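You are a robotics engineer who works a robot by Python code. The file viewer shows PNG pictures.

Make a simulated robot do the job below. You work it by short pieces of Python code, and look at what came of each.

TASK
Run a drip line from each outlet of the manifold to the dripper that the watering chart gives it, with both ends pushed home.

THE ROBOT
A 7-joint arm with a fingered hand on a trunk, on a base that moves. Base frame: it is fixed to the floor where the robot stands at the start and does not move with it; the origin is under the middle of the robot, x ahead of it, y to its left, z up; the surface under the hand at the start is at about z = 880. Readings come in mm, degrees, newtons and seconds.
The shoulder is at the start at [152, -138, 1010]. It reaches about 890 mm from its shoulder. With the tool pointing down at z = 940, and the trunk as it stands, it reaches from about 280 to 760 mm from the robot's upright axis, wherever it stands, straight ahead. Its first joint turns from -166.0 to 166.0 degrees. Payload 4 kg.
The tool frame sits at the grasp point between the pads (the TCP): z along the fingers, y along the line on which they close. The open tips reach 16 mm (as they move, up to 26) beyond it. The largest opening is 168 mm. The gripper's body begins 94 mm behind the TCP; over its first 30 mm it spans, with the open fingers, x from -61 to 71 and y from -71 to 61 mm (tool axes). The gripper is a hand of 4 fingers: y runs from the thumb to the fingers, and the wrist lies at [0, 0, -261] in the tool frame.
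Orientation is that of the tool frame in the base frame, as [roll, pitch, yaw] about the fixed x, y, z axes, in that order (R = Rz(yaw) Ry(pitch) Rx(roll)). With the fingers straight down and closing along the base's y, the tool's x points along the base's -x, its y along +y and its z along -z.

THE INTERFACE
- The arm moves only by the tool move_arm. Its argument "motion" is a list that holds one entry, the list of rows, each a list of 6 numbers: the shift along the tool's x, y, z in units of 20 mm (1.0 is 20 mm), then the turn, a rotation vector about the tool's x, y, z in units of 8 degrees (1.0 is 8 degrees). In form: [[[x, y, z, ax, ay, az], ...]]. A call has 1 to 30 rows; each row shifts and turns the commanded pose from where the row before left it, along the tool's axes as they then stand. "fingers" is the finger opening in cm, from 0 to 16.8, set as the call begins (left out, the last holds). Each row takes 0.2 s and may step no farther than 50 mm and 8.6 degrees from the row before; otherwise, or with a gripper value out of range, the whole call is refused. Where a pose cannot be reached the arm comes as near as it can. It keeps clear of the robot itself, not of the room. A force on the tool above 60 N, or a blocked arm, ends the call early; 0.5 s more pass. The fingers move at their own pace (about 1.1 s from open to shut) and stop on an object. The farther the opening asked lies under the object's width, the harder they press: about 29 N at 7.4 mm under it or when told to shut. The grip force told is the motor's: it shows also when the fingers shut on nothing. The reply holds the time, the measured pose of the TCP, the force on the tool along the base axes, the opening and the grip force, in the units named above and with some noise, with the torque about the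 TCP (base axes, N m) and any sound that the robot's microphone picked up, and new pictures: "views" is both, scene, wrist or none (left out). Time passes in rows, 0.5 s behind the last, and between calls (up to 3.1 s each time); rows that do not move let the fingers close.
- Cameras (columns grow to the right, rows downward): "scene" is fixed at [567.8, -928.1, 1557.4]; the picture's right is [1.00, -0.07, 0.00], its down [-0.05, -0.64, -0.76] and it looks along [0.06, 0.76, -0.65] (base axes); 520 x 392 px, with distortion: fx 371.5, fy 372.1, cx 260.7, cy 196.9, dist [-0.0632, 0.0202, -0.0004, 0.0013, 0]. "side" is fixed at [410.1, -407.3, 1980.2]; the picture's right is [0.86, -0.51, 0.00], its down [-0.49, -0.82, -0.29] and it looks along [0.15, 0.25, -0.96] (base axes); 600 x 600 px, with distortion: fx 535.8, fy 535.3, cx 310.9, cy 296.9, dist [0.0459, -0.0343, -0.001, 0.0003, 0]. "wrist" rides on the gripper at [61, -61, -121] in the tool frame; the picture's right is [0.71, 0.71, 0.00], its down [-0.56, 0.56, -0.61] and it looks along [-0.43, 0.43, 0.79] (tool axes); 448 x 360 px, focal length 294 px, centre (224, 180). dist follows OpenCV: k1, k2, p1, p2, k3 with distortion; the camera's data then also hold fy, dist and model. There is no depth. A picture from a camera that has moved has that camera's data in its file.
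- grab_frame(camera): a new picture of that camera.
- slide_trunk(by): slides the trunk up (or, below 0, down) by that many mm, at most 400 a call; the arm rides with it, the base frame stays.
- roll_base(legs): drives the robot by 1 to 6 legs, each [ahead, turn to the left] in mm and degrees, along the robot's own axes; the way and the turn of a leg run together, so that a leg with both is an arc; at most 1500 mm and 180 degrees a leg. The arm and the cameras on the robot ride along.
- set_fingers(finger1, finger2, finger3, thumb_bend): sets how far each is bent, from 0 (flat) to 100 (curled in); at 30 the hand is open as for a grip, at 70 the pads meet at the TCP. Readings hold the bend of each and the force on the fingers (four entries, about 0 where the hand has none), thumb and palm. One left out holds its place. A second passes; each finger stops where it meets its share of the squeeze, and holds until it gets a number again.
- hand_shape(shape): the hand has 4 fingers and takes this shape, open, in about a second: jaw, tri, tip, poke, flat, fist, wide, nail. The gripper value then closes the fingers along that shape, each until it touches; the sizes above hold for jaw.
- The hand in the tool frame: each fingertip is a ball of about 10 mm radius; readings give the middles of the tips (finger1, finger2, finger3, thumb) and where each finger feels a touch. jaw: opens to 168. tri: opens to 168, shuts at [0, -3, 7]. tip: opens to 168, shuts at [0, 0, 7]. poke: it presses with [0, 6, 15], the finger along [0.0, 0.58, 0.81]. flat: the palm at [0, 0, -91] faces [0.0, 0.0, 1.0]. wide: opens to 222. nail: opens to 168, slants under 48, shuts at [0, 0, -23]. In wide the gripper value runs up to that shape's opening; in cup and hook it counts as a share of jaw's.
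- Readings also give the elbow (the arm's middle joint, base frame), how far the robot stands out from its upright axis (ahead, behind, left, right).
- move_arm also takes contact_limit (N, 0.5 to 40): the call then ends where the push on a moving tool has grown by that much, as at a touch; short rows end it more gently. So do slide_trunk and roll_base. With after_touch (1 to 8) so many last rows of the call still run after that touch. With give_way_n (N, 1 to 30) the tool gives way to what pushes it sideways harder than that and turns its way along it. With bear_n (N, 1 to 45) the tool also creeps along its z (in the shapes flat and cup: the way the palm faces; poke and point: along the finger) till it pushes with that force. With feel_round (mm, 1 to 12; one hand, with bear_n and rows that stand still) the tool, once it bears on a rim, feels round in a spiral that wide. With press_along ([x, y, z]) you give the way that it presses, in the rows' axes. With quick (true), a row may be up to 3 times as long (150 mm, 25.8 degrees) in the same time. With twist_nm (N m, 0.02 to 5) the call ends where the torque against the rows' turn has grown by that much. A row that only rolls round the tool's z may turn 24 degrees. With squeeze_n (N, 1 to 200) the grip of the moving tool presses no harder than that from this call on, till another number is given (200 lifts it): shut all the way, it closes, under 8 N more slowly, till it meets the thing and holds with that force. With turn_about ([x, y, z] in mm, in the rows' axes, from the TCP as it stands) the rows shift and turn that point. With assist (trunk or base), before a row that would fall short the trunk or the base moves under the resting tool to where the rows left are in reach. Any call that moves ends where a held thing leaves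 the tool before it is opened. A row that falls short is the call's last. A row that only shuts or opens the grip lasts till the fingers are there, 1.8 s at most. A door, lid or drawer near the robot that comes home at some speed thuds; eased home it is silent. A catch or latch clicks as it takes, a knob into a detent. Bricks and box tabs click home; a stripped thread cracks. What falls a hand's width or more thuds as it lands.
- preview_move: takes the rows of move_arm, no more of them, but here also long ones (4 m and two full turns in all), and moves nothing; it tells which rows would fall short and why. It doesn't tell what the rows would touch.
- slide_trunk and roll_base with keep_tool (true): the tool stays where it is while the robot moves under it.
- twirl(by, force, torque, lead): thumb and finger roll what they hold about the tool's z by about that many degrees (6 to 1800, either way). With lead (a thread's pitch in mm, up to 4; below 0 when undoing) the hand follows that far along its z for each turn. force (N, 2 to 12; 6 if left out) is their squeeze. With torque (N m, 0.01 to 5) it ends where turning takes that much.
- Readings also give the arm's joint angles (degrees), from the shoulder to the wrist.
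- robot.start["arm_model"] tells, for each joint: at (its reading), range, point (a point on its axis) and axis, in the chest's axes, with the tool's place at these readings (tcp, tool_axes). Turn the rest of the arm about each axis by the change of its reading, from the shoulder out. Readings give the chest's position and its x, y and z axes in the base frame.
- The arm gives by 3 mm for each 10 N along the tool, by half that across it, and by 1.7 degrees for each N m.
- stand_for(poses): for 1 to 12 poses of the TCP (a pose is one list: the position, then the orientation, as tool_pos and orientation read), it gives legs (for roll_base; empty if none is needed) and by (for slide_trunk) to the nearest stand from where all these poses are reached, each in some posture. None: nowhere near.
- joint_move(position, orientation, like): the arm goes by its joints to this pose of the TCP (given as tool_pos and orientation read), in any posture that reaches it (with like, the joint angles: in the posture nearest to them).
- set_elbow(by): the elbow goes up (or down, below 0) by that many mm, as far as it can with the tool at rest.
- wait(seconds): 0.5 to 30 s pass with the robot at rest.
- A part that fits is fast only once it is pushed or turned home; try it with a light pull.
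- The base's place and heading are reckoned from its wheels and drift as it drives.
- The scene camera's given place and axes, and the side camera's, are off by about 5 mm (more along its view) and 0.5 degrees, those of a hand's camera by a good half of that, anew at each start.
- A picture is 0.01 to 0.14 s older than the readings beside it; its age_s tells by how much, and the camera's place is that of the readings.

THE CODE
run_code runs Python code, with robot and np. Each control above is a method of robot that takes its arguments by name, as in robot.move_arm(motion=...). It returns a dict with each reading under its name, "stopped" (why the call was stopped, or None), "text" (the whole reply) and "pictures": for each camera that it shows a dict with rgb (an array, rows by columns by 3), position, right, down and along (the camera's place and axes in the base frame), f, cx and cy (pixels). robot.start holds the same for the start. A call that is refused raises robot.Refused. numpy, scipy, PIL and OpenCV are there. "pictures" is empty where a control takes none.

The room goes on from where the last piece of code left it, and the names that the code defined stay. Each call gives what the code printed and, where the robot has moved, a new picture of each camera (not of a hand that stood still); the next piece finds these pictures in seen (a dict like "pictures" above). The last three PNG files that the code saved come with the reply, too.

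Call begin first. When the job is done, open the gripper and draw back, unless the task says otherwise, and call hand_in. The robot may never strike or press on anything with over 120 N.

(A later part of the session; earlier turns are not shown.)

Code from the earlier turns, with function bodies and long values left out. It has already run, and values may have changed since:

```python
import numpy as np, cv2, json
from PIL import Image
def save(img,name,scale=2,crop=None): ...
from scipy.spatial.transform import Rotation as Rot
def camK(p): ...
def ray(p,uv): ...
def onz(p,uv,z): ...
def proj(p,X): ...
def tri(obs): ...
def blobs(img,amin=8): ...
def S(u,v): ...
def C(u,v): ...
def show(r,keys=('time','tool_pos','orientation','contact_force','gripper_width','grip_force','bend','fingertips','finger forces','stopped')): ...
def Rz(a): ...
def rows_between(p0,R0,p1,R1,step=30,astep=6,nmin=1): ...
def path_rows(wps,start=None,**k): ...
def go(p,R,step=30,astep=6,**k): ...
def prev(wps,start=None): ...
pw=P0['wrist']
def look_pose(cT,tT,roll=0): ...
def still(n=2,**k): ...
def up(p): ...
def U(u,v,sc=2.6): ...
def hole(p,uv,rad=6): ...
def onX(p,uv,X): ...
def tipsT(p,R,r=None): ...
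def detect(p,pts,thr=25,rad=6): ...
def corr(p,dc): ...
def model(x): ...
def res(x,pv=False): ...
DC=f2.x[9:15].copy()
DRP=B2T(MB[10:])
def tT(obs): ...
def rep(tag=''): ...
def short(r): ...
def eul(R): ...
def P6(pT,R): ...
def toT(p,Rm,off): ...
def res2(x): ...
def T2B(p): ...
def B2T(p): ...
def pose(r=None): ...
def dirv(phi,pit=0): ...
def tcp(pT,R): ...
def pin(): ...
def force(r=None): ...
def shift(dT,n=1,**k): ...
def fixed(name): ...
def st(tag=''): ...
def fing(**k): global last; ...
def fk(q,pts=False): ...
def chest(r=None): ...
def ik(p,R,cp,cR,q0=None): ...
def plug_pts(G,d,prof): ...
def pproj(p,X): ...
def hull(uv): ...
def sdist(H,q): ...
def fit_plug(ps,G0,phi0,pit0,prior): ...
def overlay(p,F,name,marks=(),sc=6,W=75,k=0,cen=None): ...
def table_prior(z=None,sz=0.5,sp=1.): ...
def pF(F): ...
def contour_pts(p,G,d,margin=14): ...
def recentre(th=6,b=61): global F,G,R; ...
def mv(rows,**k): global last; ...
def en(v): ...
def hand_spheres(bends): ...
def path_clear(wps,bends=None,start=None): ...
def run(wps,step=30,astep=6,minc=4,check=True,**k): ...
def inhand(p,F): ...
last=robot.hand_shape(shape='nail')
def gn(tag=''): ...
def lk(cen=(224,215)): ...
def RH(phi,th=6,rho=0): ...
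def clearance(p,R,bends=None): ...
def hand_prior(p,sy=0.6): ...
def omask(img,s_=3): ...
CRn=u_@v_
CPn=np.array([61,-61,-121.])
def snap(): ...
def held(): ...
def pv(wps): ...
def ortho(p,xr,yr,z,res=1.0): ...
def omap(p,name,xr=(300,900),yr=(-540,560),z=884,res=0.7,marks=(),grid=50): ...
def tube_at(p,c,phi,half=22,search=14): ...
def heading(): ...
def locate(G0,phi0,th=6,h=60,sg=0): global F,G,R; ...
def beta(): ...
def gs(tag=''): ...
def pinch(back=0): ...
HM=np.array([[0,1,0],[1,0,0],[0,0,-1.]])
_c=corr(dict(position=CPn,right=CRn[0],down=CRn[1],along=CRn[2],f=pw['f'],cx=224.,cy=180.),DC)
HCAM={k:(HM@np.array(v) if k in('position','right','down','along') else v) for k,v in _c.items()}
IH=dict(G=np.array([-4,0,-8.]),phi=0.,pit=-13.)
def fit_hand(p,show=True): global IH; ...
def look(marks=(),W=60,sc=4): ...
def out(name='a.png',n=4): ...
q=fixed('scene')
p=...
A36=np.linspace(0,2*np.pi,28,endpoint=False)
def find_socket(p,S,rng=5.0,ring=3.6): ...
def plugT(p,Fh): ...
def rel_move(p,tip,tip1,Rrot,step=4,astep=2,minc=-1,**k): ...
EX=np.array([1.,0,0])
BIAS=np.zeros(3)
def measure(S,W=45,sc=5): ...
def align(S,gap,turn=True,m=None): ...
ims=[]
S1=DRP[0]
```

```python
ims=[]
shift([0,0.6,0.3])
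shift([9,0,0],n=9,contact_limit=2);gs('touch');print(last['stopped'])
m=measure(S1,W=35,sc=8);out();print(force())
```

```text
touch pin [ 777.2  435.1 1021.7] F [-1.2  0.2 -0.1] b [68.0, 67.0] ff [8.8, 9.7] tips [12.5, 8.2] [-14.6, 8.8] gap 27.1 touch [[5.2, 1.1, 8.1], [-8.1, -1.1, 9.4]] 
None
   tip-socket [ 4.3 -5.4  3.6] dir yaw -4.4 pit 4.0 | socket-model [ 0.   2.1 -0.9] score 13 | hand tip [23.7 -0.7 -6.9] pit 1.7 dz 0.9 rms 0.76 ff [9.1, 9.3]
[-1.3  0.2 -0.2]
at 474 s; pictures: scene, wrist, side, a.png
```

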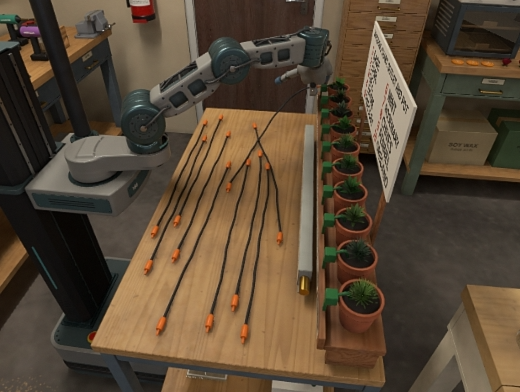

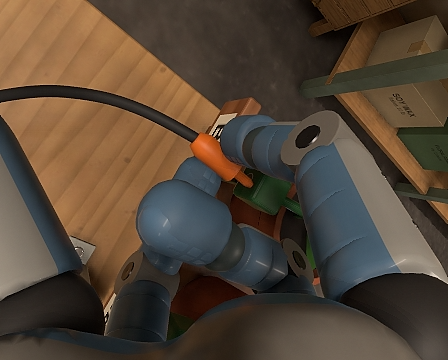

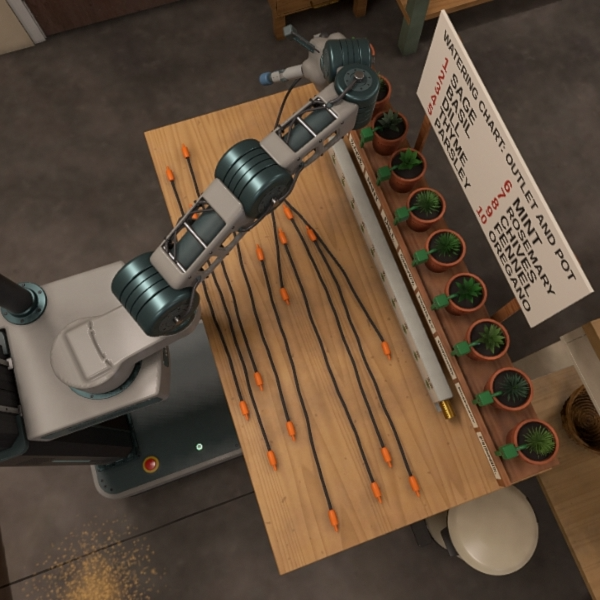

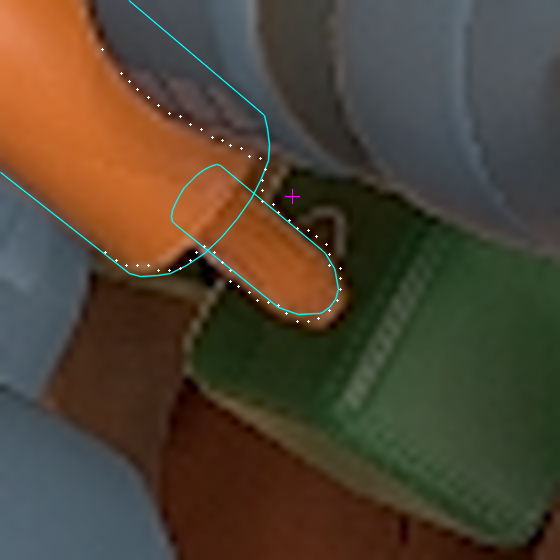

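```python
ims=[]
p4=m[0];c,v=ray(p4,np.array([248.9,177.4]));tipc=m[2]
S1=c+v*(tipc[0]-0.3-c[0])/v[0];print(tipc,S1,S1-DRP[0])
shift([-7,0,0],n=3)
tp,Rr=pose();tip=tp+Rr@HM.T@IH['tip'];Rx=Rot.from_rotvec([np.radians(7),0,0]).as_matrix()
mv(rows_between(tp,Rr,tip+Rx@(tp-tip),Rx@Rr,step=4,astep=2))
align(S1,5);align(S1,3);m=measure(S1);out();st()
```

```text
[ 802.   432.6 1023.5] [ 801.7  436.1 1019.6] [ 4.   0.2 -1.2]
   tip-socket [-7.3 -3.3  5.9] dir yaw -5.3 pit 3.8 | socket-model [ 0.  -0.9 -3.1] score 32 | hand tip [24.  -0.8 -6.5] pit 2.0 dz 1.2 rms 0.85 ff [8.8, 9.8]
   tip-socket [-6.6 -2.2  0.7] dir yaw -2.4 pit 2.0 | socket-model [ 0.  -0.5 -2.7] score 24 | hand tip [24.  -0.8 -6. ] pit 3.2 dz 1.2 rms 0.81 ff [9.1, 9.2]
   tip-socket [-8.3 -4.3  2.6] dir yaw -3.0 pit 2.8 | socket-model [ 0.   1.2 -4.6] score 26 | hand tip [24.2 -0.7 -5.6] pit 4.3 dz 1.1 rms 0.80 ff [9.1, 9.1]
 pin [ 770.4  434.  1016.8] F [ 0.4 -0.3  0.2] bend [68.0, 100.0, 67.0, 4.0] ff [9.1, 0.0, 9.1, 0.1, 0.1, 0.0] j [-16, 1, 64, 27, -74, 43, 90] chest 1087.6
at 482 s; pictures: scene, wrist, side, a.png
```

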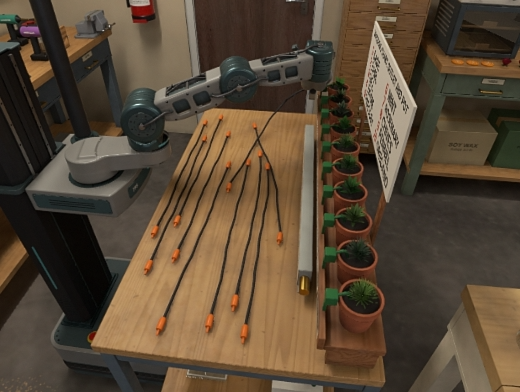

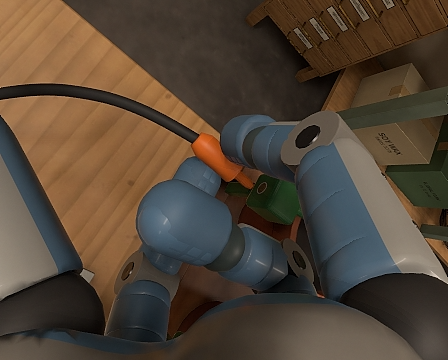

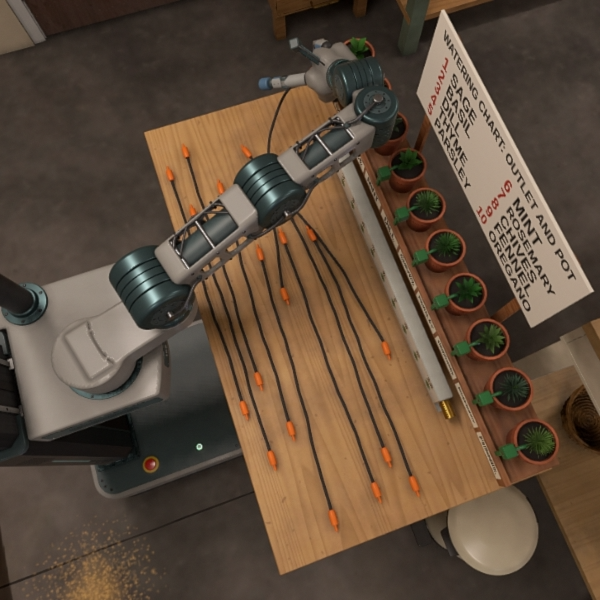

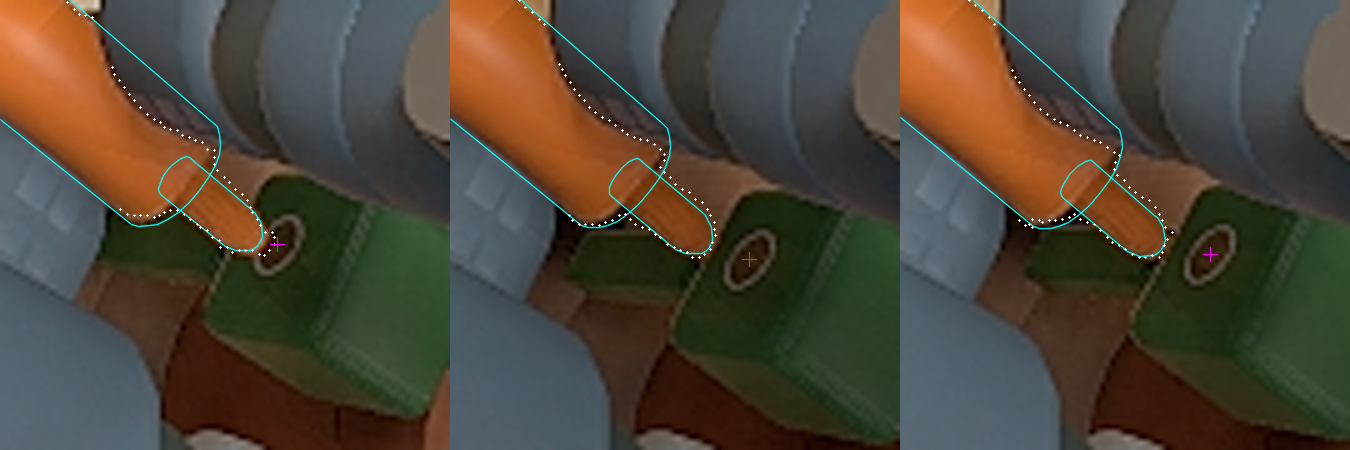

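```python
ims=[]
S1=np.array([799.7,435.0,1020.2])
R=RH(0,7,45)
run([(S1-[31,0,0]+R@HM.T@np.array([0,0.7,-2.0]),R)],step=4,astep=2,minc=0)
m=measure(S1);align(S1,4,turn=False,m=m);m=measure(S1);out();st()
```

```text
tip-socket [-6.2 -0.8  2. ] dir yaw -7.3 pit 9.0 | socket-model [ 0.  -1.6  0.2] score 20 | hand tip [24.6 -0.7 -5.6] pit 4.9 dz 0.8 rms 0.90 ff [9.1, 9.1]
   tip-socket [-4.1  0.9 -0.5] dir yaw -6.5 pit 8.4 | socket-model [ 0.  -2.   0.9] score 16 | hand tip [24.5 -0.6 -5.8] pit 3.9 dz 1.0 rms 0.93 ff [9.0, 9.2]
 pin [ 770.3  437.9 1017.2] F [ 0.2  0.1 -0.5] bend [68.0, 100.0, 67.0, 4.0] ff [9.0, 0.0, 9.2, 0.0, 0.1, 0.0] j [-22, 5, 42, 67, -50, 34, 62] chest 1088.4
at 490 s; pictures: scene, wrist, side, a.png
```

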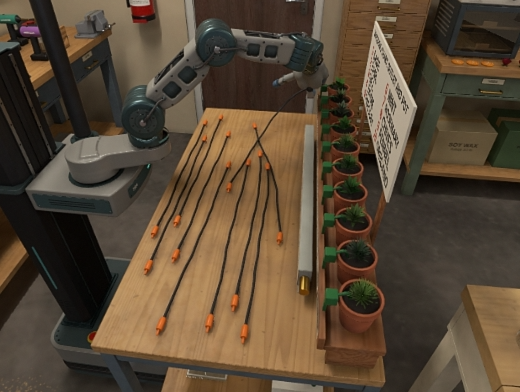

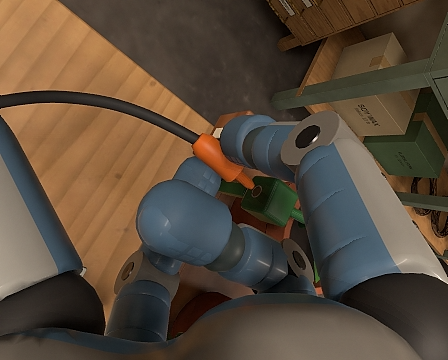

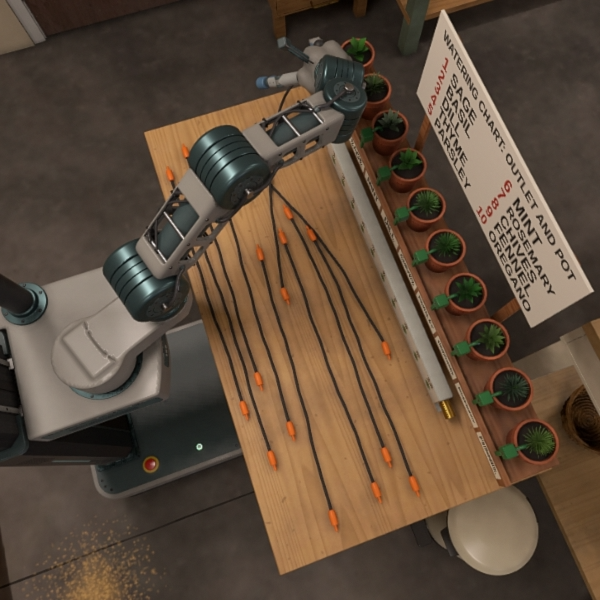

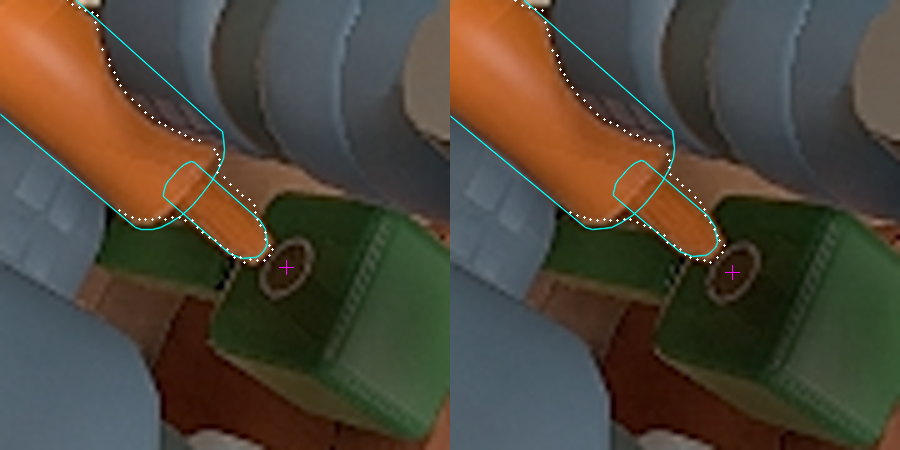

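```python
def raw(W=35,sc=8,cen=(245,182)):
    p=snap();ims.append(overlay(p,None,None,sc=sc,cen=cen,W=W));return p
ims=[]
shift([1,-0.7,0.4])
shift([4,0,0],n=4,contact_limit=2.5);gs('a');raw();print(force())
shift([3,0,0],n=3,contact_limit=2.5);gs('b');raw();print(force())
out()
```

```text
a pin [ 776.   437.5 1019.4] F [ 0.3  0.3 -0.4] b [68.0, 67.0] ff [9.1, 9.1] tips [12.5, 8.2] [-14.6, 8.8] gap 27.1 touch [[5.0, 0.3, 8.3], [-8.3, -1.0, 9.1]] 
[ 0.3 -0.4 -0.5]
b pin [ 776.7  438.7 1017. ] F [-0.9  0.1  0.4] b [68.0, 67.0] ff [9.0, 9.2] tips [12.5, 8.2] [-14.6, 8.8] gap 27.1 touch [[5.2, 0.6, 8.2], [-7.8, -0.1, 9.6]] 
[-0.5 -0.3 -0.9]
at 499 s; pictures: scene, wrist, side, a.png
```

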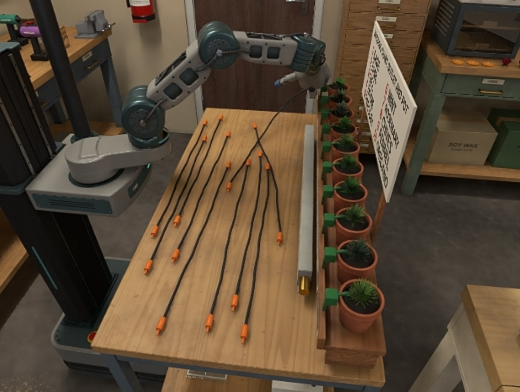

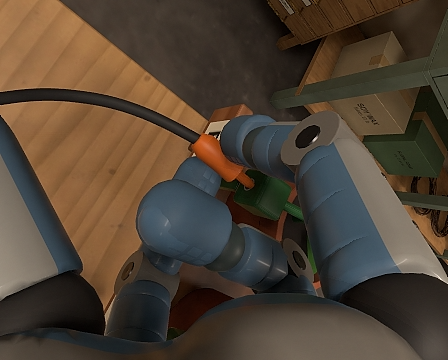

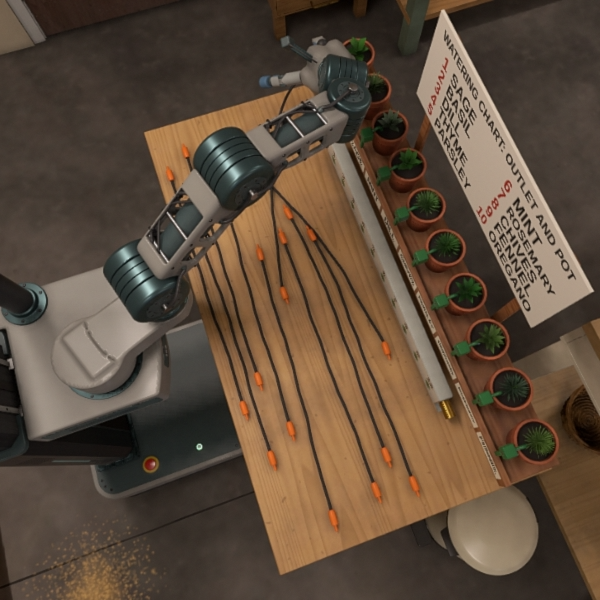

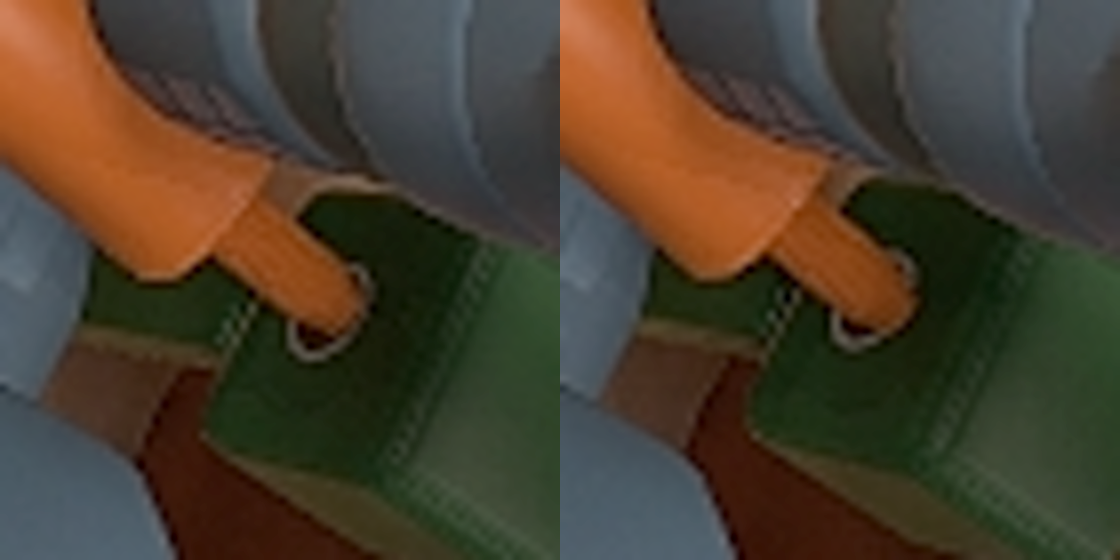

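```python
ims=[]
shift([-3.5,0,0],n=2);shift([0,0.6,-3.4],n=2);raw()
shift([4,0,0],n=4,contact_limit=2.5);gs('a');raw();print(force())
shift([2,0,0],n=2,contact_limit=2.5);gs('b');raw();print(force())
out()
```

```text
a pin [ 777.   436.8 1015.2] F [ 0.7 -0.7  0.4] b [69.0, 68.0] ff [7.5, 7.0] tips [10.1, 7.1] [-12.9, 7.9] gap 23.0 touch [[4.5, 1.5, 7.5], [-8.2, -0.8, 7.7]] 
[ 0.1 -0.1 -0.4]
b pin [ 778.7  438.1 1014.8] F [-0.9 -0.9 -1. ] b [67.0, 70.0] ff [5.7, 7.8] tips [14.2, 9.0] [-9.4, 5.8] gap 23.8 touch [[8.0, 0.3, 7.4], [-4.3, 0.3, 7.3]] 
[-1.6 -1.3 -2. ]
at 510 s; pictures: scene, wrist, side, a.png
```

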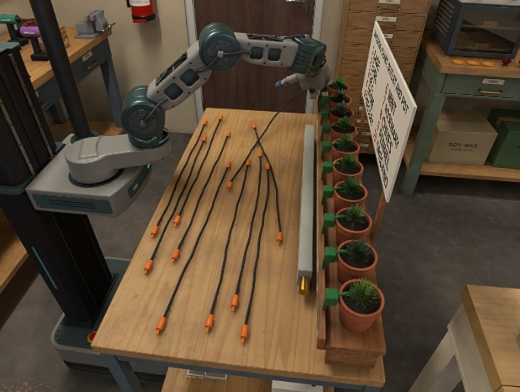

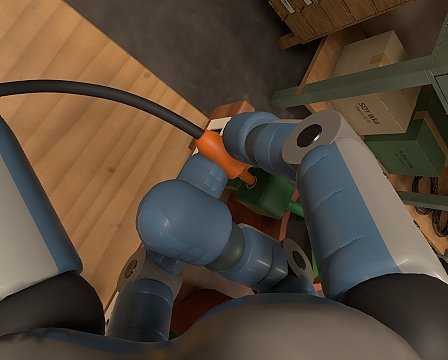

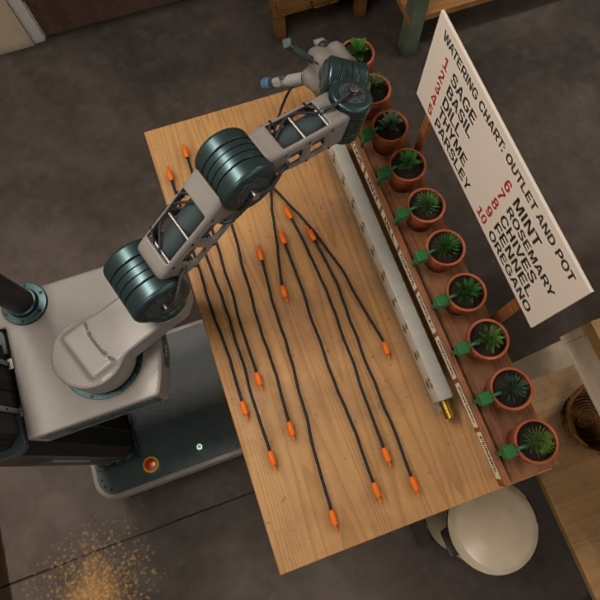

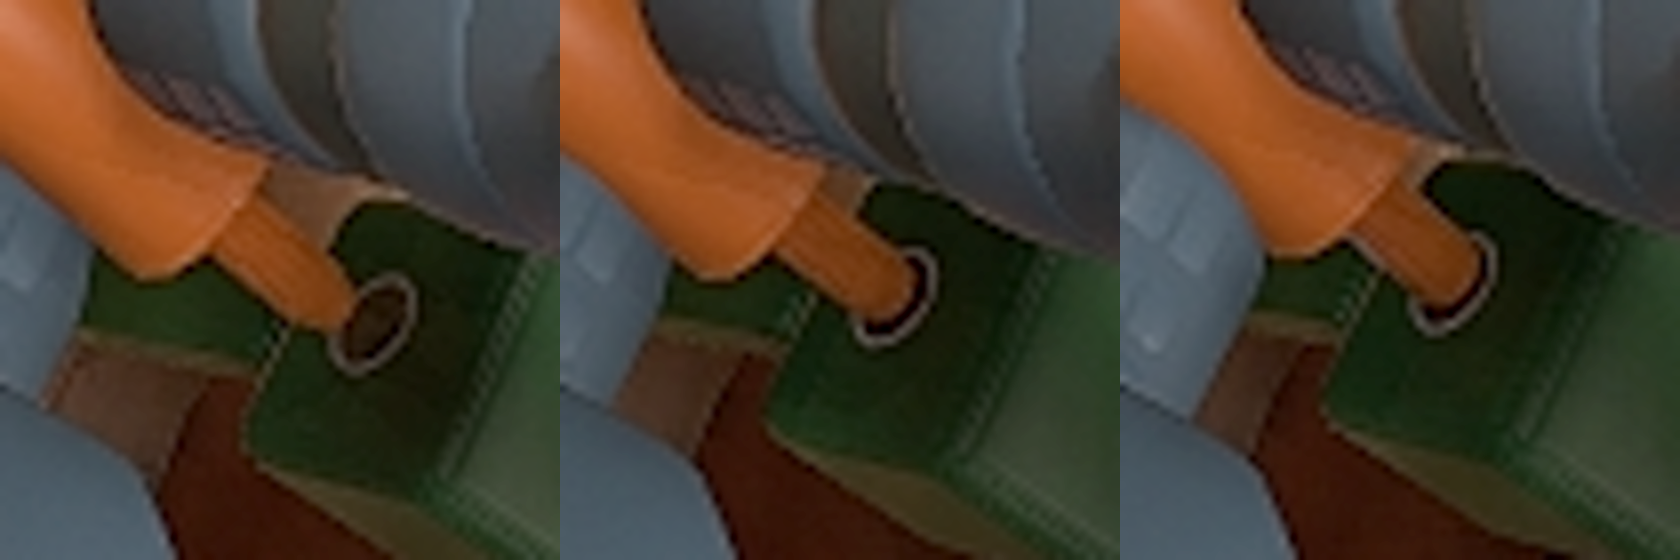

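```python
ims=[];still(3);gs();print(force())
p=snap();Fh,q=fit_hand(p);ims.append(overlay(q,Fh,None,sc=7,cen=(228,168),W=55));ims.append(overlay(q,None,None,sc=7,cen=(228,168),W=55));out()
print(plugT(p,Fh))
```

```text
pin [ 778.7  438.2 1015. ] F [-1.4 -1.  -1.6] b [67.0, 70.0] ff [5.7, 7.9] tips [14.2, 9.0] [-9.4, 5.8] gap 23.8 touch [[7.9, -0.7, 7.7], [-5.1, -0.1, 6.8]] 
[-1.4 -1.  -1.6]
    hand: tip [22.9  2.  -4.9] yaw -0.3 pit 2.4 above tips 1.5 rms 0.83 n 177
(array([ 802. ,  433.3, 1020.4]), array([ 1. , -0.1,  0.1]))
at 511 s; pictures: scene, wrist, side, a.png
```

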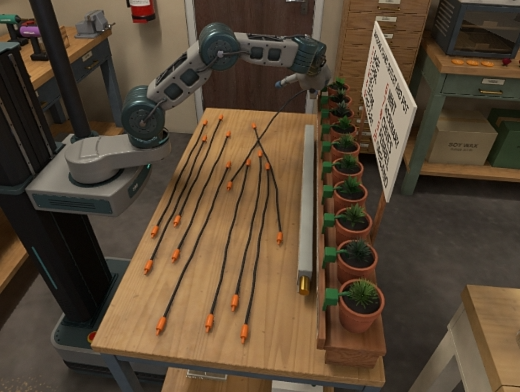

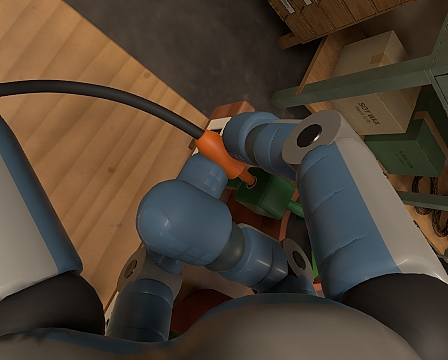

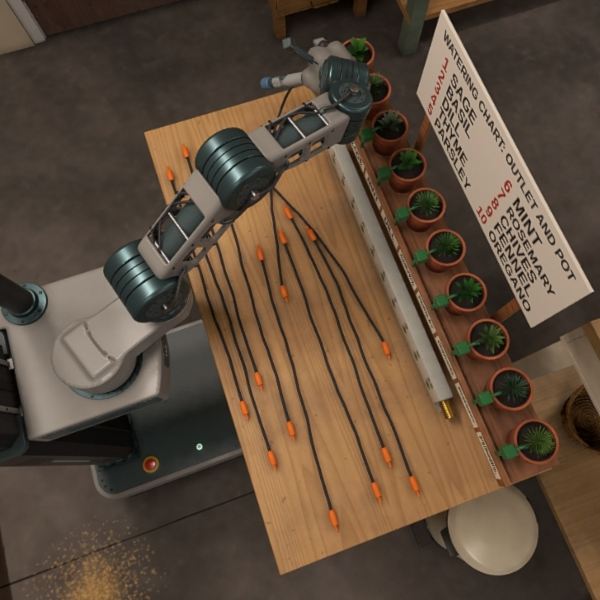

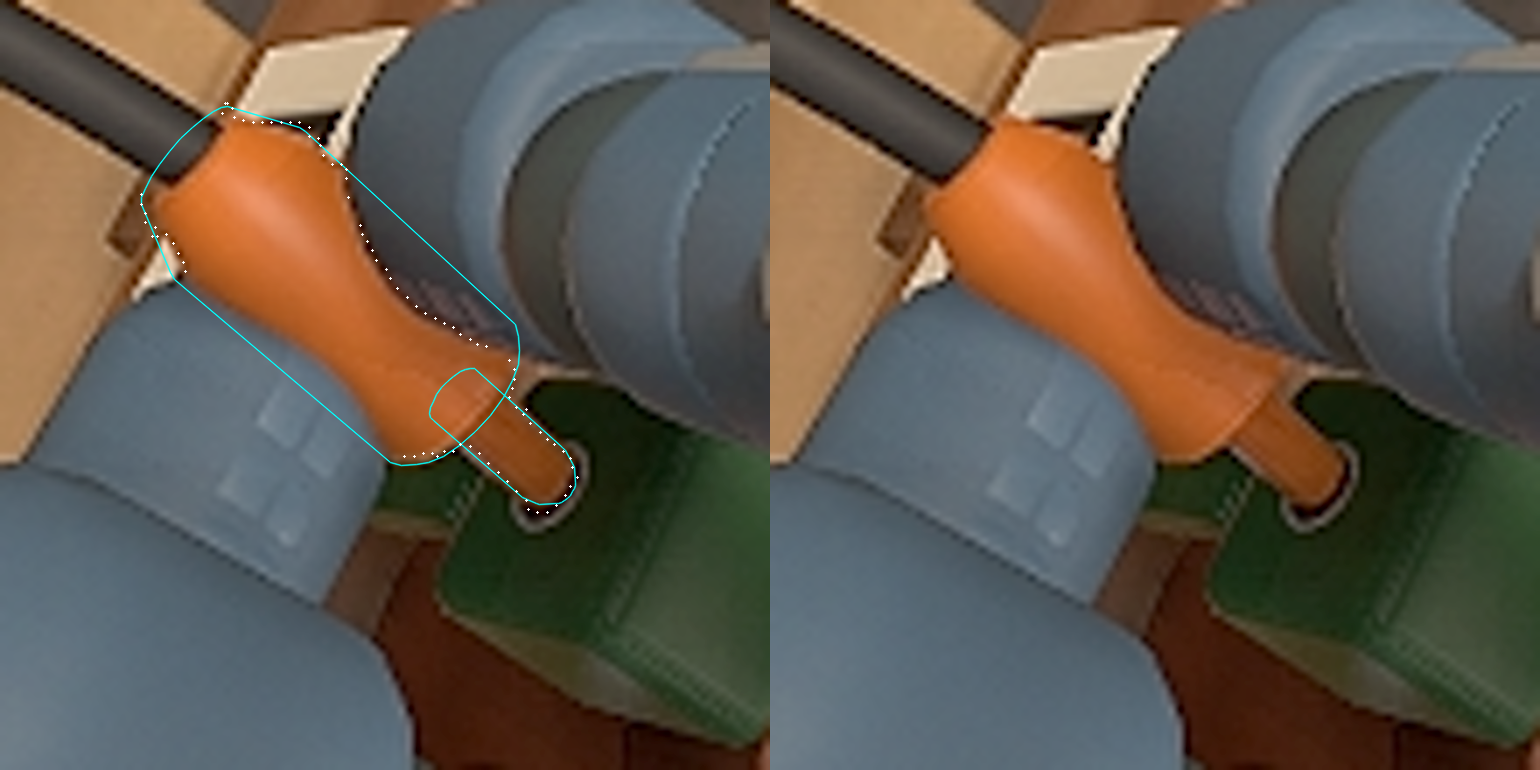

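```python
ims=[]
shift([0.5,-3.3,1.3],n=3);still(2);gs('axis');raw(W=55,sc=4,cen=(228,168))
for i in range(5):
    shift([2,0,0],n=2);snd=last.get('sound');t=last['text'];still(2);gs(i);print('   ',snd,[l for l in t.split('\n') if 'sound' in l or 'click' in l or 'hear' in l])
    if i%2==0: raw(W=55,sc=4,cen=(228,168))
    if force()[0]<-8 or not held(): break
raw(W=55,sc=4,cen=(228,168));out(n=5)
```

```text
axis pin [ 779.3  435.  1016.6] F [-1.6 -0.5 -2.3] b [67.0, 70.0] ff [5.8, 7.5] tips [14.2, 9.0] [-9.2, 5.0] gap 23.7 touch [[8.0, 0.2, 8.7], [-5.0, -0.2, 7.4]] 
0 pin [ 779.3  434.8 1016.6] F [-3.9 -0.3 -2.4] b [67.0, 70.0] ff [5.8, 7.4] tips [14.2, 9.0] [-9.2, 5.0] gap 23.7 touch [[8.2, -0.8, 8.4], [-5.2, 0.2, 7.1]] 
    None []
1 pin [ 781.   435.2 1016.5] F [-4.6 -0.9 -2.2] b [67.0, 70.0] ff [6.0, 8.0] tips [14.2, 9.0] [-9.2, 5.0] gap 23.7 touch [[7.3, 0.1, 9.5], [-4.8, 0.1, 6.9]] 
    None []
2 pin [ 781.8  434.8 1017.1] F [-6.8 -1.4 -1.7] b [67.0, 70.0] ff [6.1, 8.3] tips [14.2, 9.0] [-9.2, 5.0] gap 23.7 touch [[8.6, 0.3, 9.1], [-4.9, 0.4, 7.5]] 
    None []
3 pin [ 784.4  434.5 1017.2] F [-7.1 -2.  -0.8] b [67.0, 70.0] ff [6.3, 8.7] tips [14.2, 9.0] [-9.2, 5.0] gap 23.7 touch [[8.1, 0.4, 9.3], [-4.0, 0.3, 7.5]] 
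    None []
4 pin [ 789.   437.4 1018. ] F [-1.9  1.7  2.2] b [70.0, 67.0] ff [8.2, 5.4] tips [10.5, 6.8] [-13.7, 9.3] gap 24.3 touch [[3.2, 0.4, 6.6], [-9.0, -1.1, 7.8]] 
    None []
at 520 s; pictures: scene, wrist, side
```

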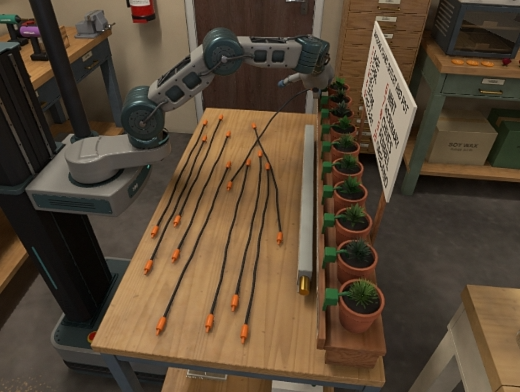

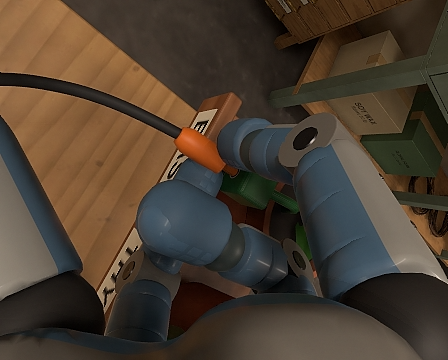

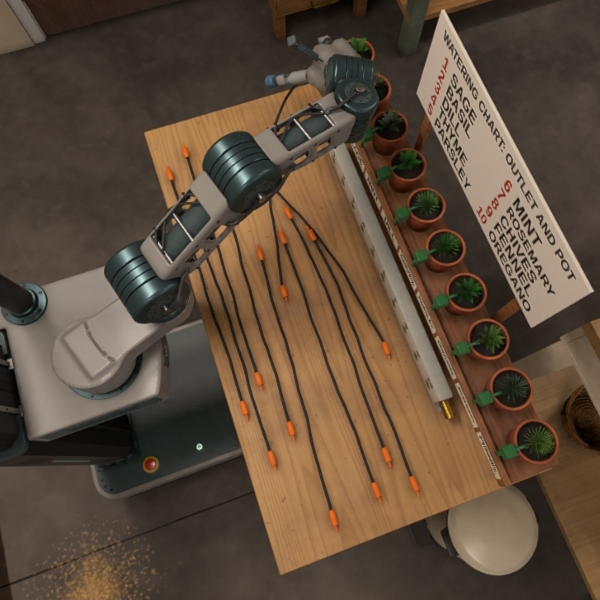

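```python
Image.fromarray(np.hstack(ims[-4:])).save('c.png')
p=snap();Image.fromarray(overlay(p,None,None,sc=8,cen=(215,165),W=55)).save('d.png');gs()
```

```text
pin [ 789.1  437.3 1018. ] F [-2.2  1.4  1.7] b [70.0, 67.0] ff [8.3, 5.5] tips [10.5, 6.8] [-13.7, 9.3] gap 24.3 touch [[4.2, -0.1, 7.0], [-9.1, -1.1, 8.4]]
at 521 s; pictures: scene, wrist, side, c.png, d.png
```

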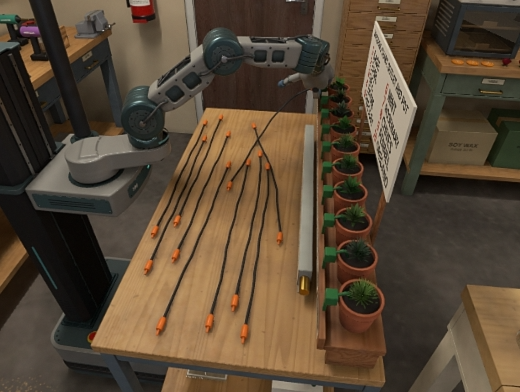

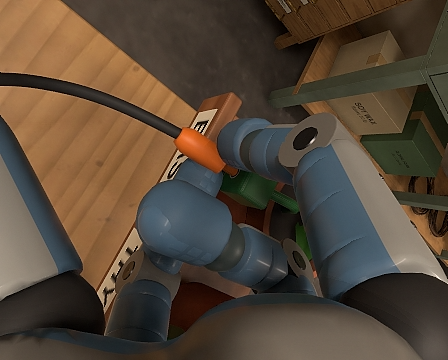

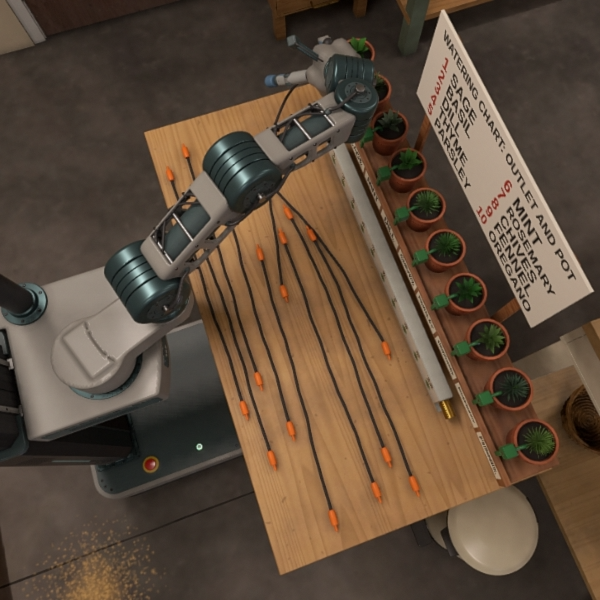

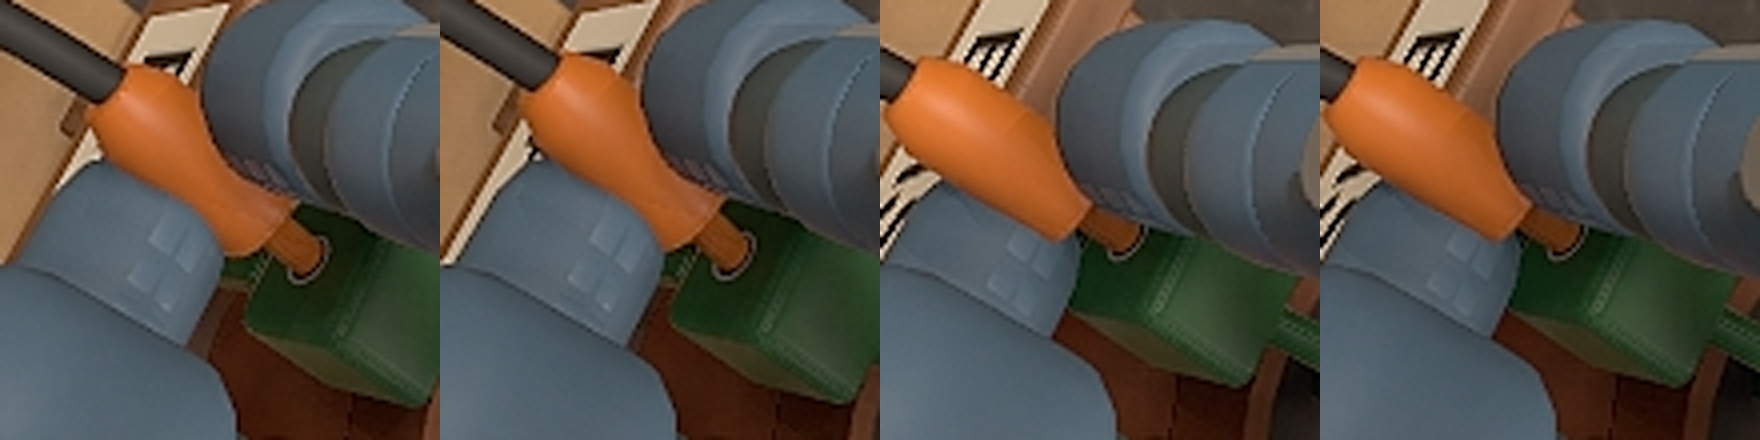

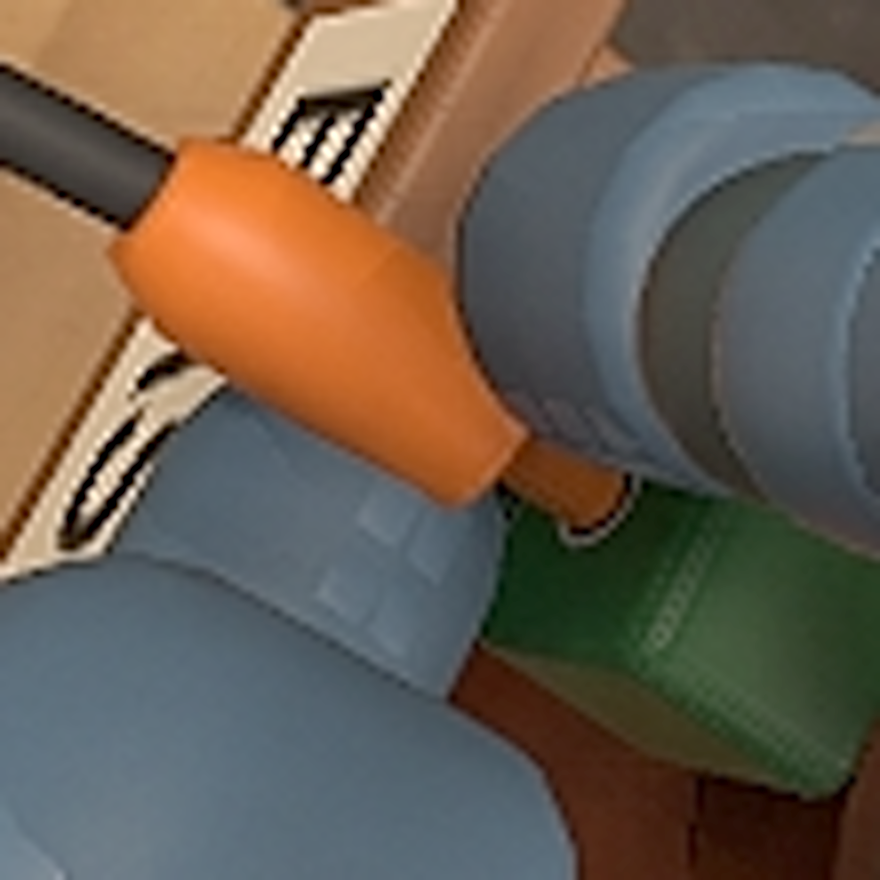

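```python
ims=[]
def mf(n=4): still(n);return force()
shift([0,0.8,1.0]);print(mf());gs()
for i in range(3):
    shift([-1,0,0]);print(i,mf(),pin());raw(W=45,sc=5,cen=(215,165))
out()
```

```text
[-2.4 -0.8 -1. ]
 pin [ 787.9  435.1 1018.7] F [-2.4 -0.8 -1. ] b [67.0, 70.0] ff [7.2, 8.8] tips [12.6, 9.0] [-9.9, 6.9] gap 22.6 touch [[6.8, 0.2, 7.8], [-6.2, -0.2, 7.5]] 
0 [0.6 1.5 0.8] [ 788.7  435.4 1017.4]
1 [0.4 1.9 0.9] [ 788.7  435.3 1017.4]
2 [ 0.2  0.3 -0. ] [ 786.5  435.8 1017.5]
at 528 s; pictures: scene, wrist, side, a.png
```

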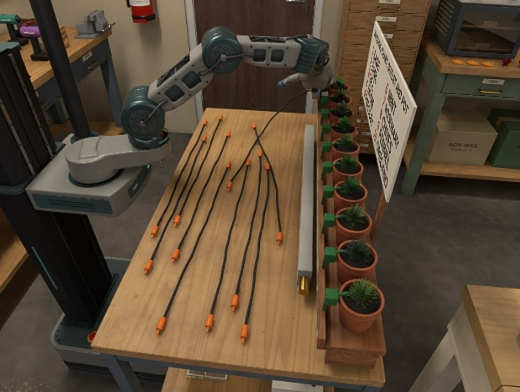

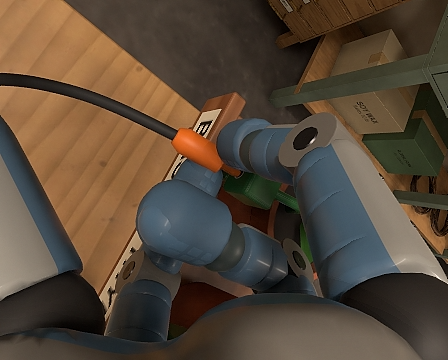

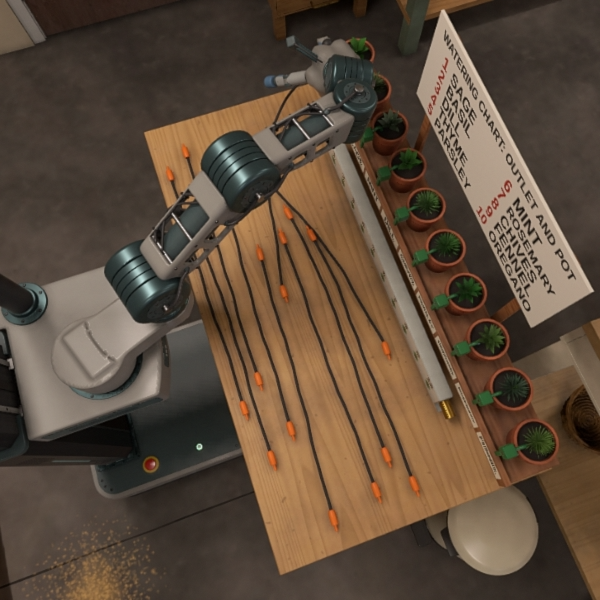

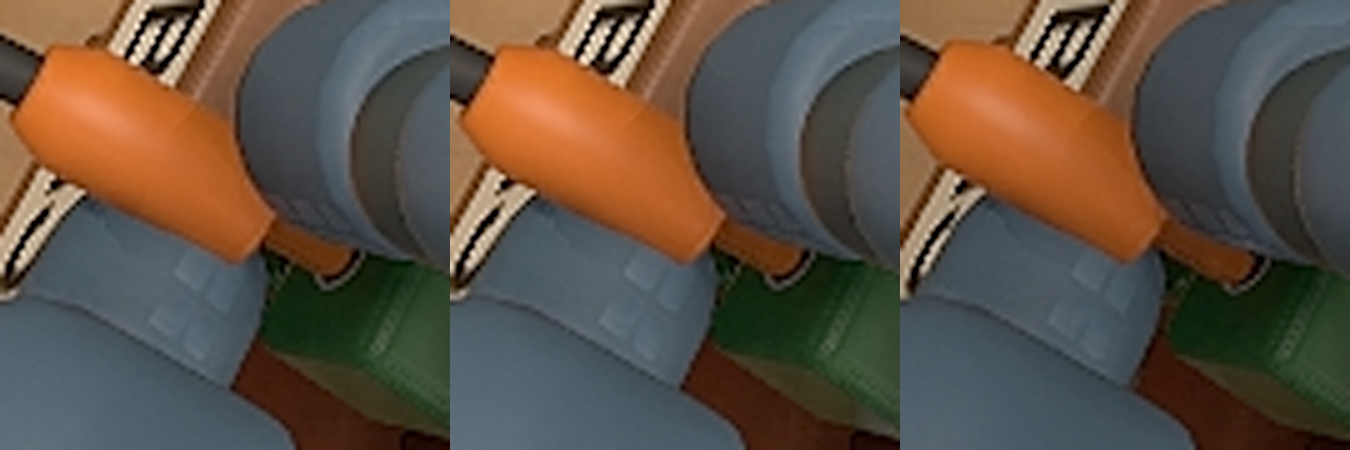

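```python
ims=[]
shift([-12,0,0],n=3);gs('out')
run([(np.array([720,440,1000.]),RH(10,8,25)),(np.array([650,465,950.]),RH(50,7,5)),(np.array([600,495,905.]),RH(82,6,0))],step=12,astep=4);gs('low')
IH=dict(G=np.array([-12,0,-6.]),phi=0.,pit=-12.);look()
for i in range(3):
    fing(finger1=100,finger3=100);gs('again')
look();out()
```

```text
out pin [ 774.3  435.2 1016.8] F [ 0.6  0.5 -0.4] b [70.0, 67.0] ff [7.6, 8.2] tips [10.1, 7.2] [-13.7, 9.0] gap 23.9 touch [[3.8, -1.3, 7.2], [-10.0, -1.5, 8.0]] 
low pin [599.5 494.9 905.9] F [ 0.3 -0.8 -0.3] b [70.0, 67.0] ff [8.0, 7.9] tips [10.1, 7.2] [-13.7, 9.0] gap 23.9 touch [[3.9, -0.7, 6.8], [-9.6, -1.8, 7.6]] 
    hand: tip [13.2 -1.8 -9. ] yaw 1.8 pit -10.8 above tips 1.6 rms 0.65 n 178
again pin [599.5 494.9 906.1] F [-0.   0.4 -0.1] b [70.0, 67.0] ff [8.5, 8.4] tips [9.5, 6.1] [-13.7, 9.0] gap 23.4 touch [[3.0, -0.9, 7.2], [-9.6, -1.5, 7.5]] 
again pin [599.5 494.9 906.1] F [-0.2  0.1  0. ] b [70.0, 67.0] ff [8.4, 8.3] tips [9.5, 6.1] [-13.7, 9.0] gap 23.4 touch [[3.3, -0.7, 7.0], [-10.5, -1.2, 8.1]] 
again pin [599.5 494.9 906.1] F [-0.   0.4  0.1] b [70.0, 67.0] ff [8.6, 8.5] tips [9.5, 6.1] [-13.7, 9.0] gap 23.4 touch [[3.0, -0.9, 6.0], [-10.1, -0.5, 7.6]] 
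    hand: tip [13.3 -2.1 -7.9] yaw 1.7 pit -9.2 above tips 1.8 rms 0.62 n 182
at 539 s; pictures: scene, wrist, side, a.png
```

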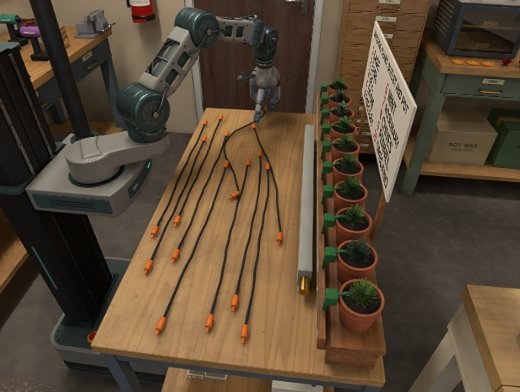

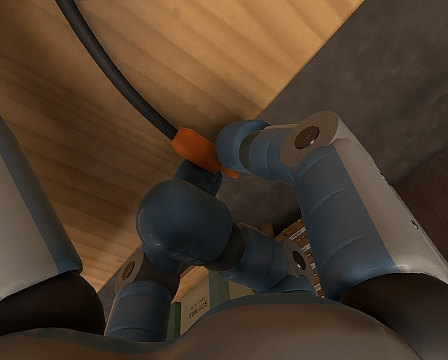

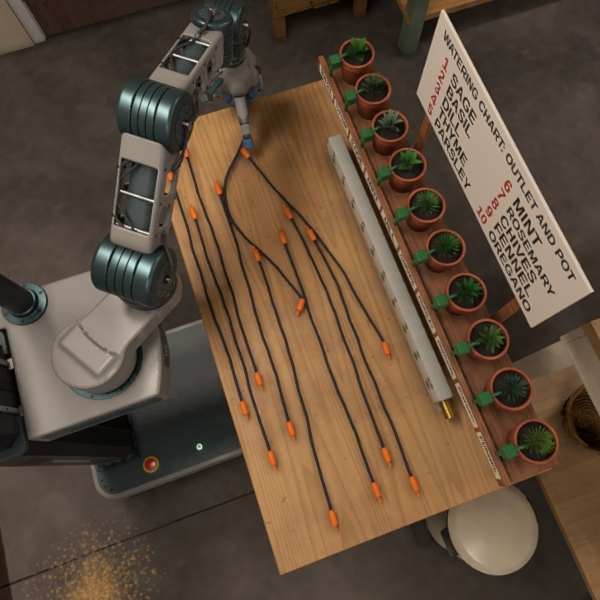

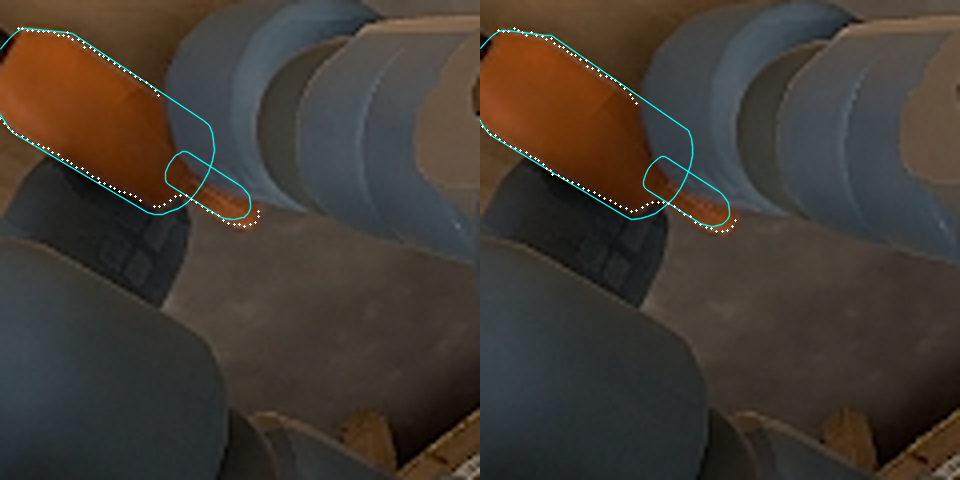

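```python
ims=[]
run([(np.array([590,532,895.]),RH(78,6))],step=8,astep=3)
shift([0,0,-7.5],n=4,contact_limit=1.5);gs('laid')
fing(finger1=62,finger3=62);gs('open')
shift([0,-8,30],n=3)
p=snap();F=fit_plug(p,[586,517,886],78,0,table_prior(sz=1.5,sp=10));pF(F);ims.append(overlay(p,F,None,sc=4,W=60))
q=fixed('side');omap(q,'b.png');out()
```

```text
laid pin [591.5 532.  887.9] F [0.  0.4 0.9] b [70.0, 67.0] ff [9.1, 8.6] tips [9.5, 6.1] [-13.7, 9.0] gap 23.4 touch [[3.2, -1.2, 7.3], [-10.2, -0.9, 7.7]] 
open pin [591.6 531.8 887.4] F [-0.   0.1  0.3] b [63.0, 62.0] ff [0.0, 0.1] tips [25.1, 6.4] [-25.2, 7.8] gap 50.3 touch None 
G [593.8 519.9 884.7] phi 78.2 pit -6.0 rms 0.45 n 173
at 544 s; pictures: scene, wrist, side, b.png, a.png
```

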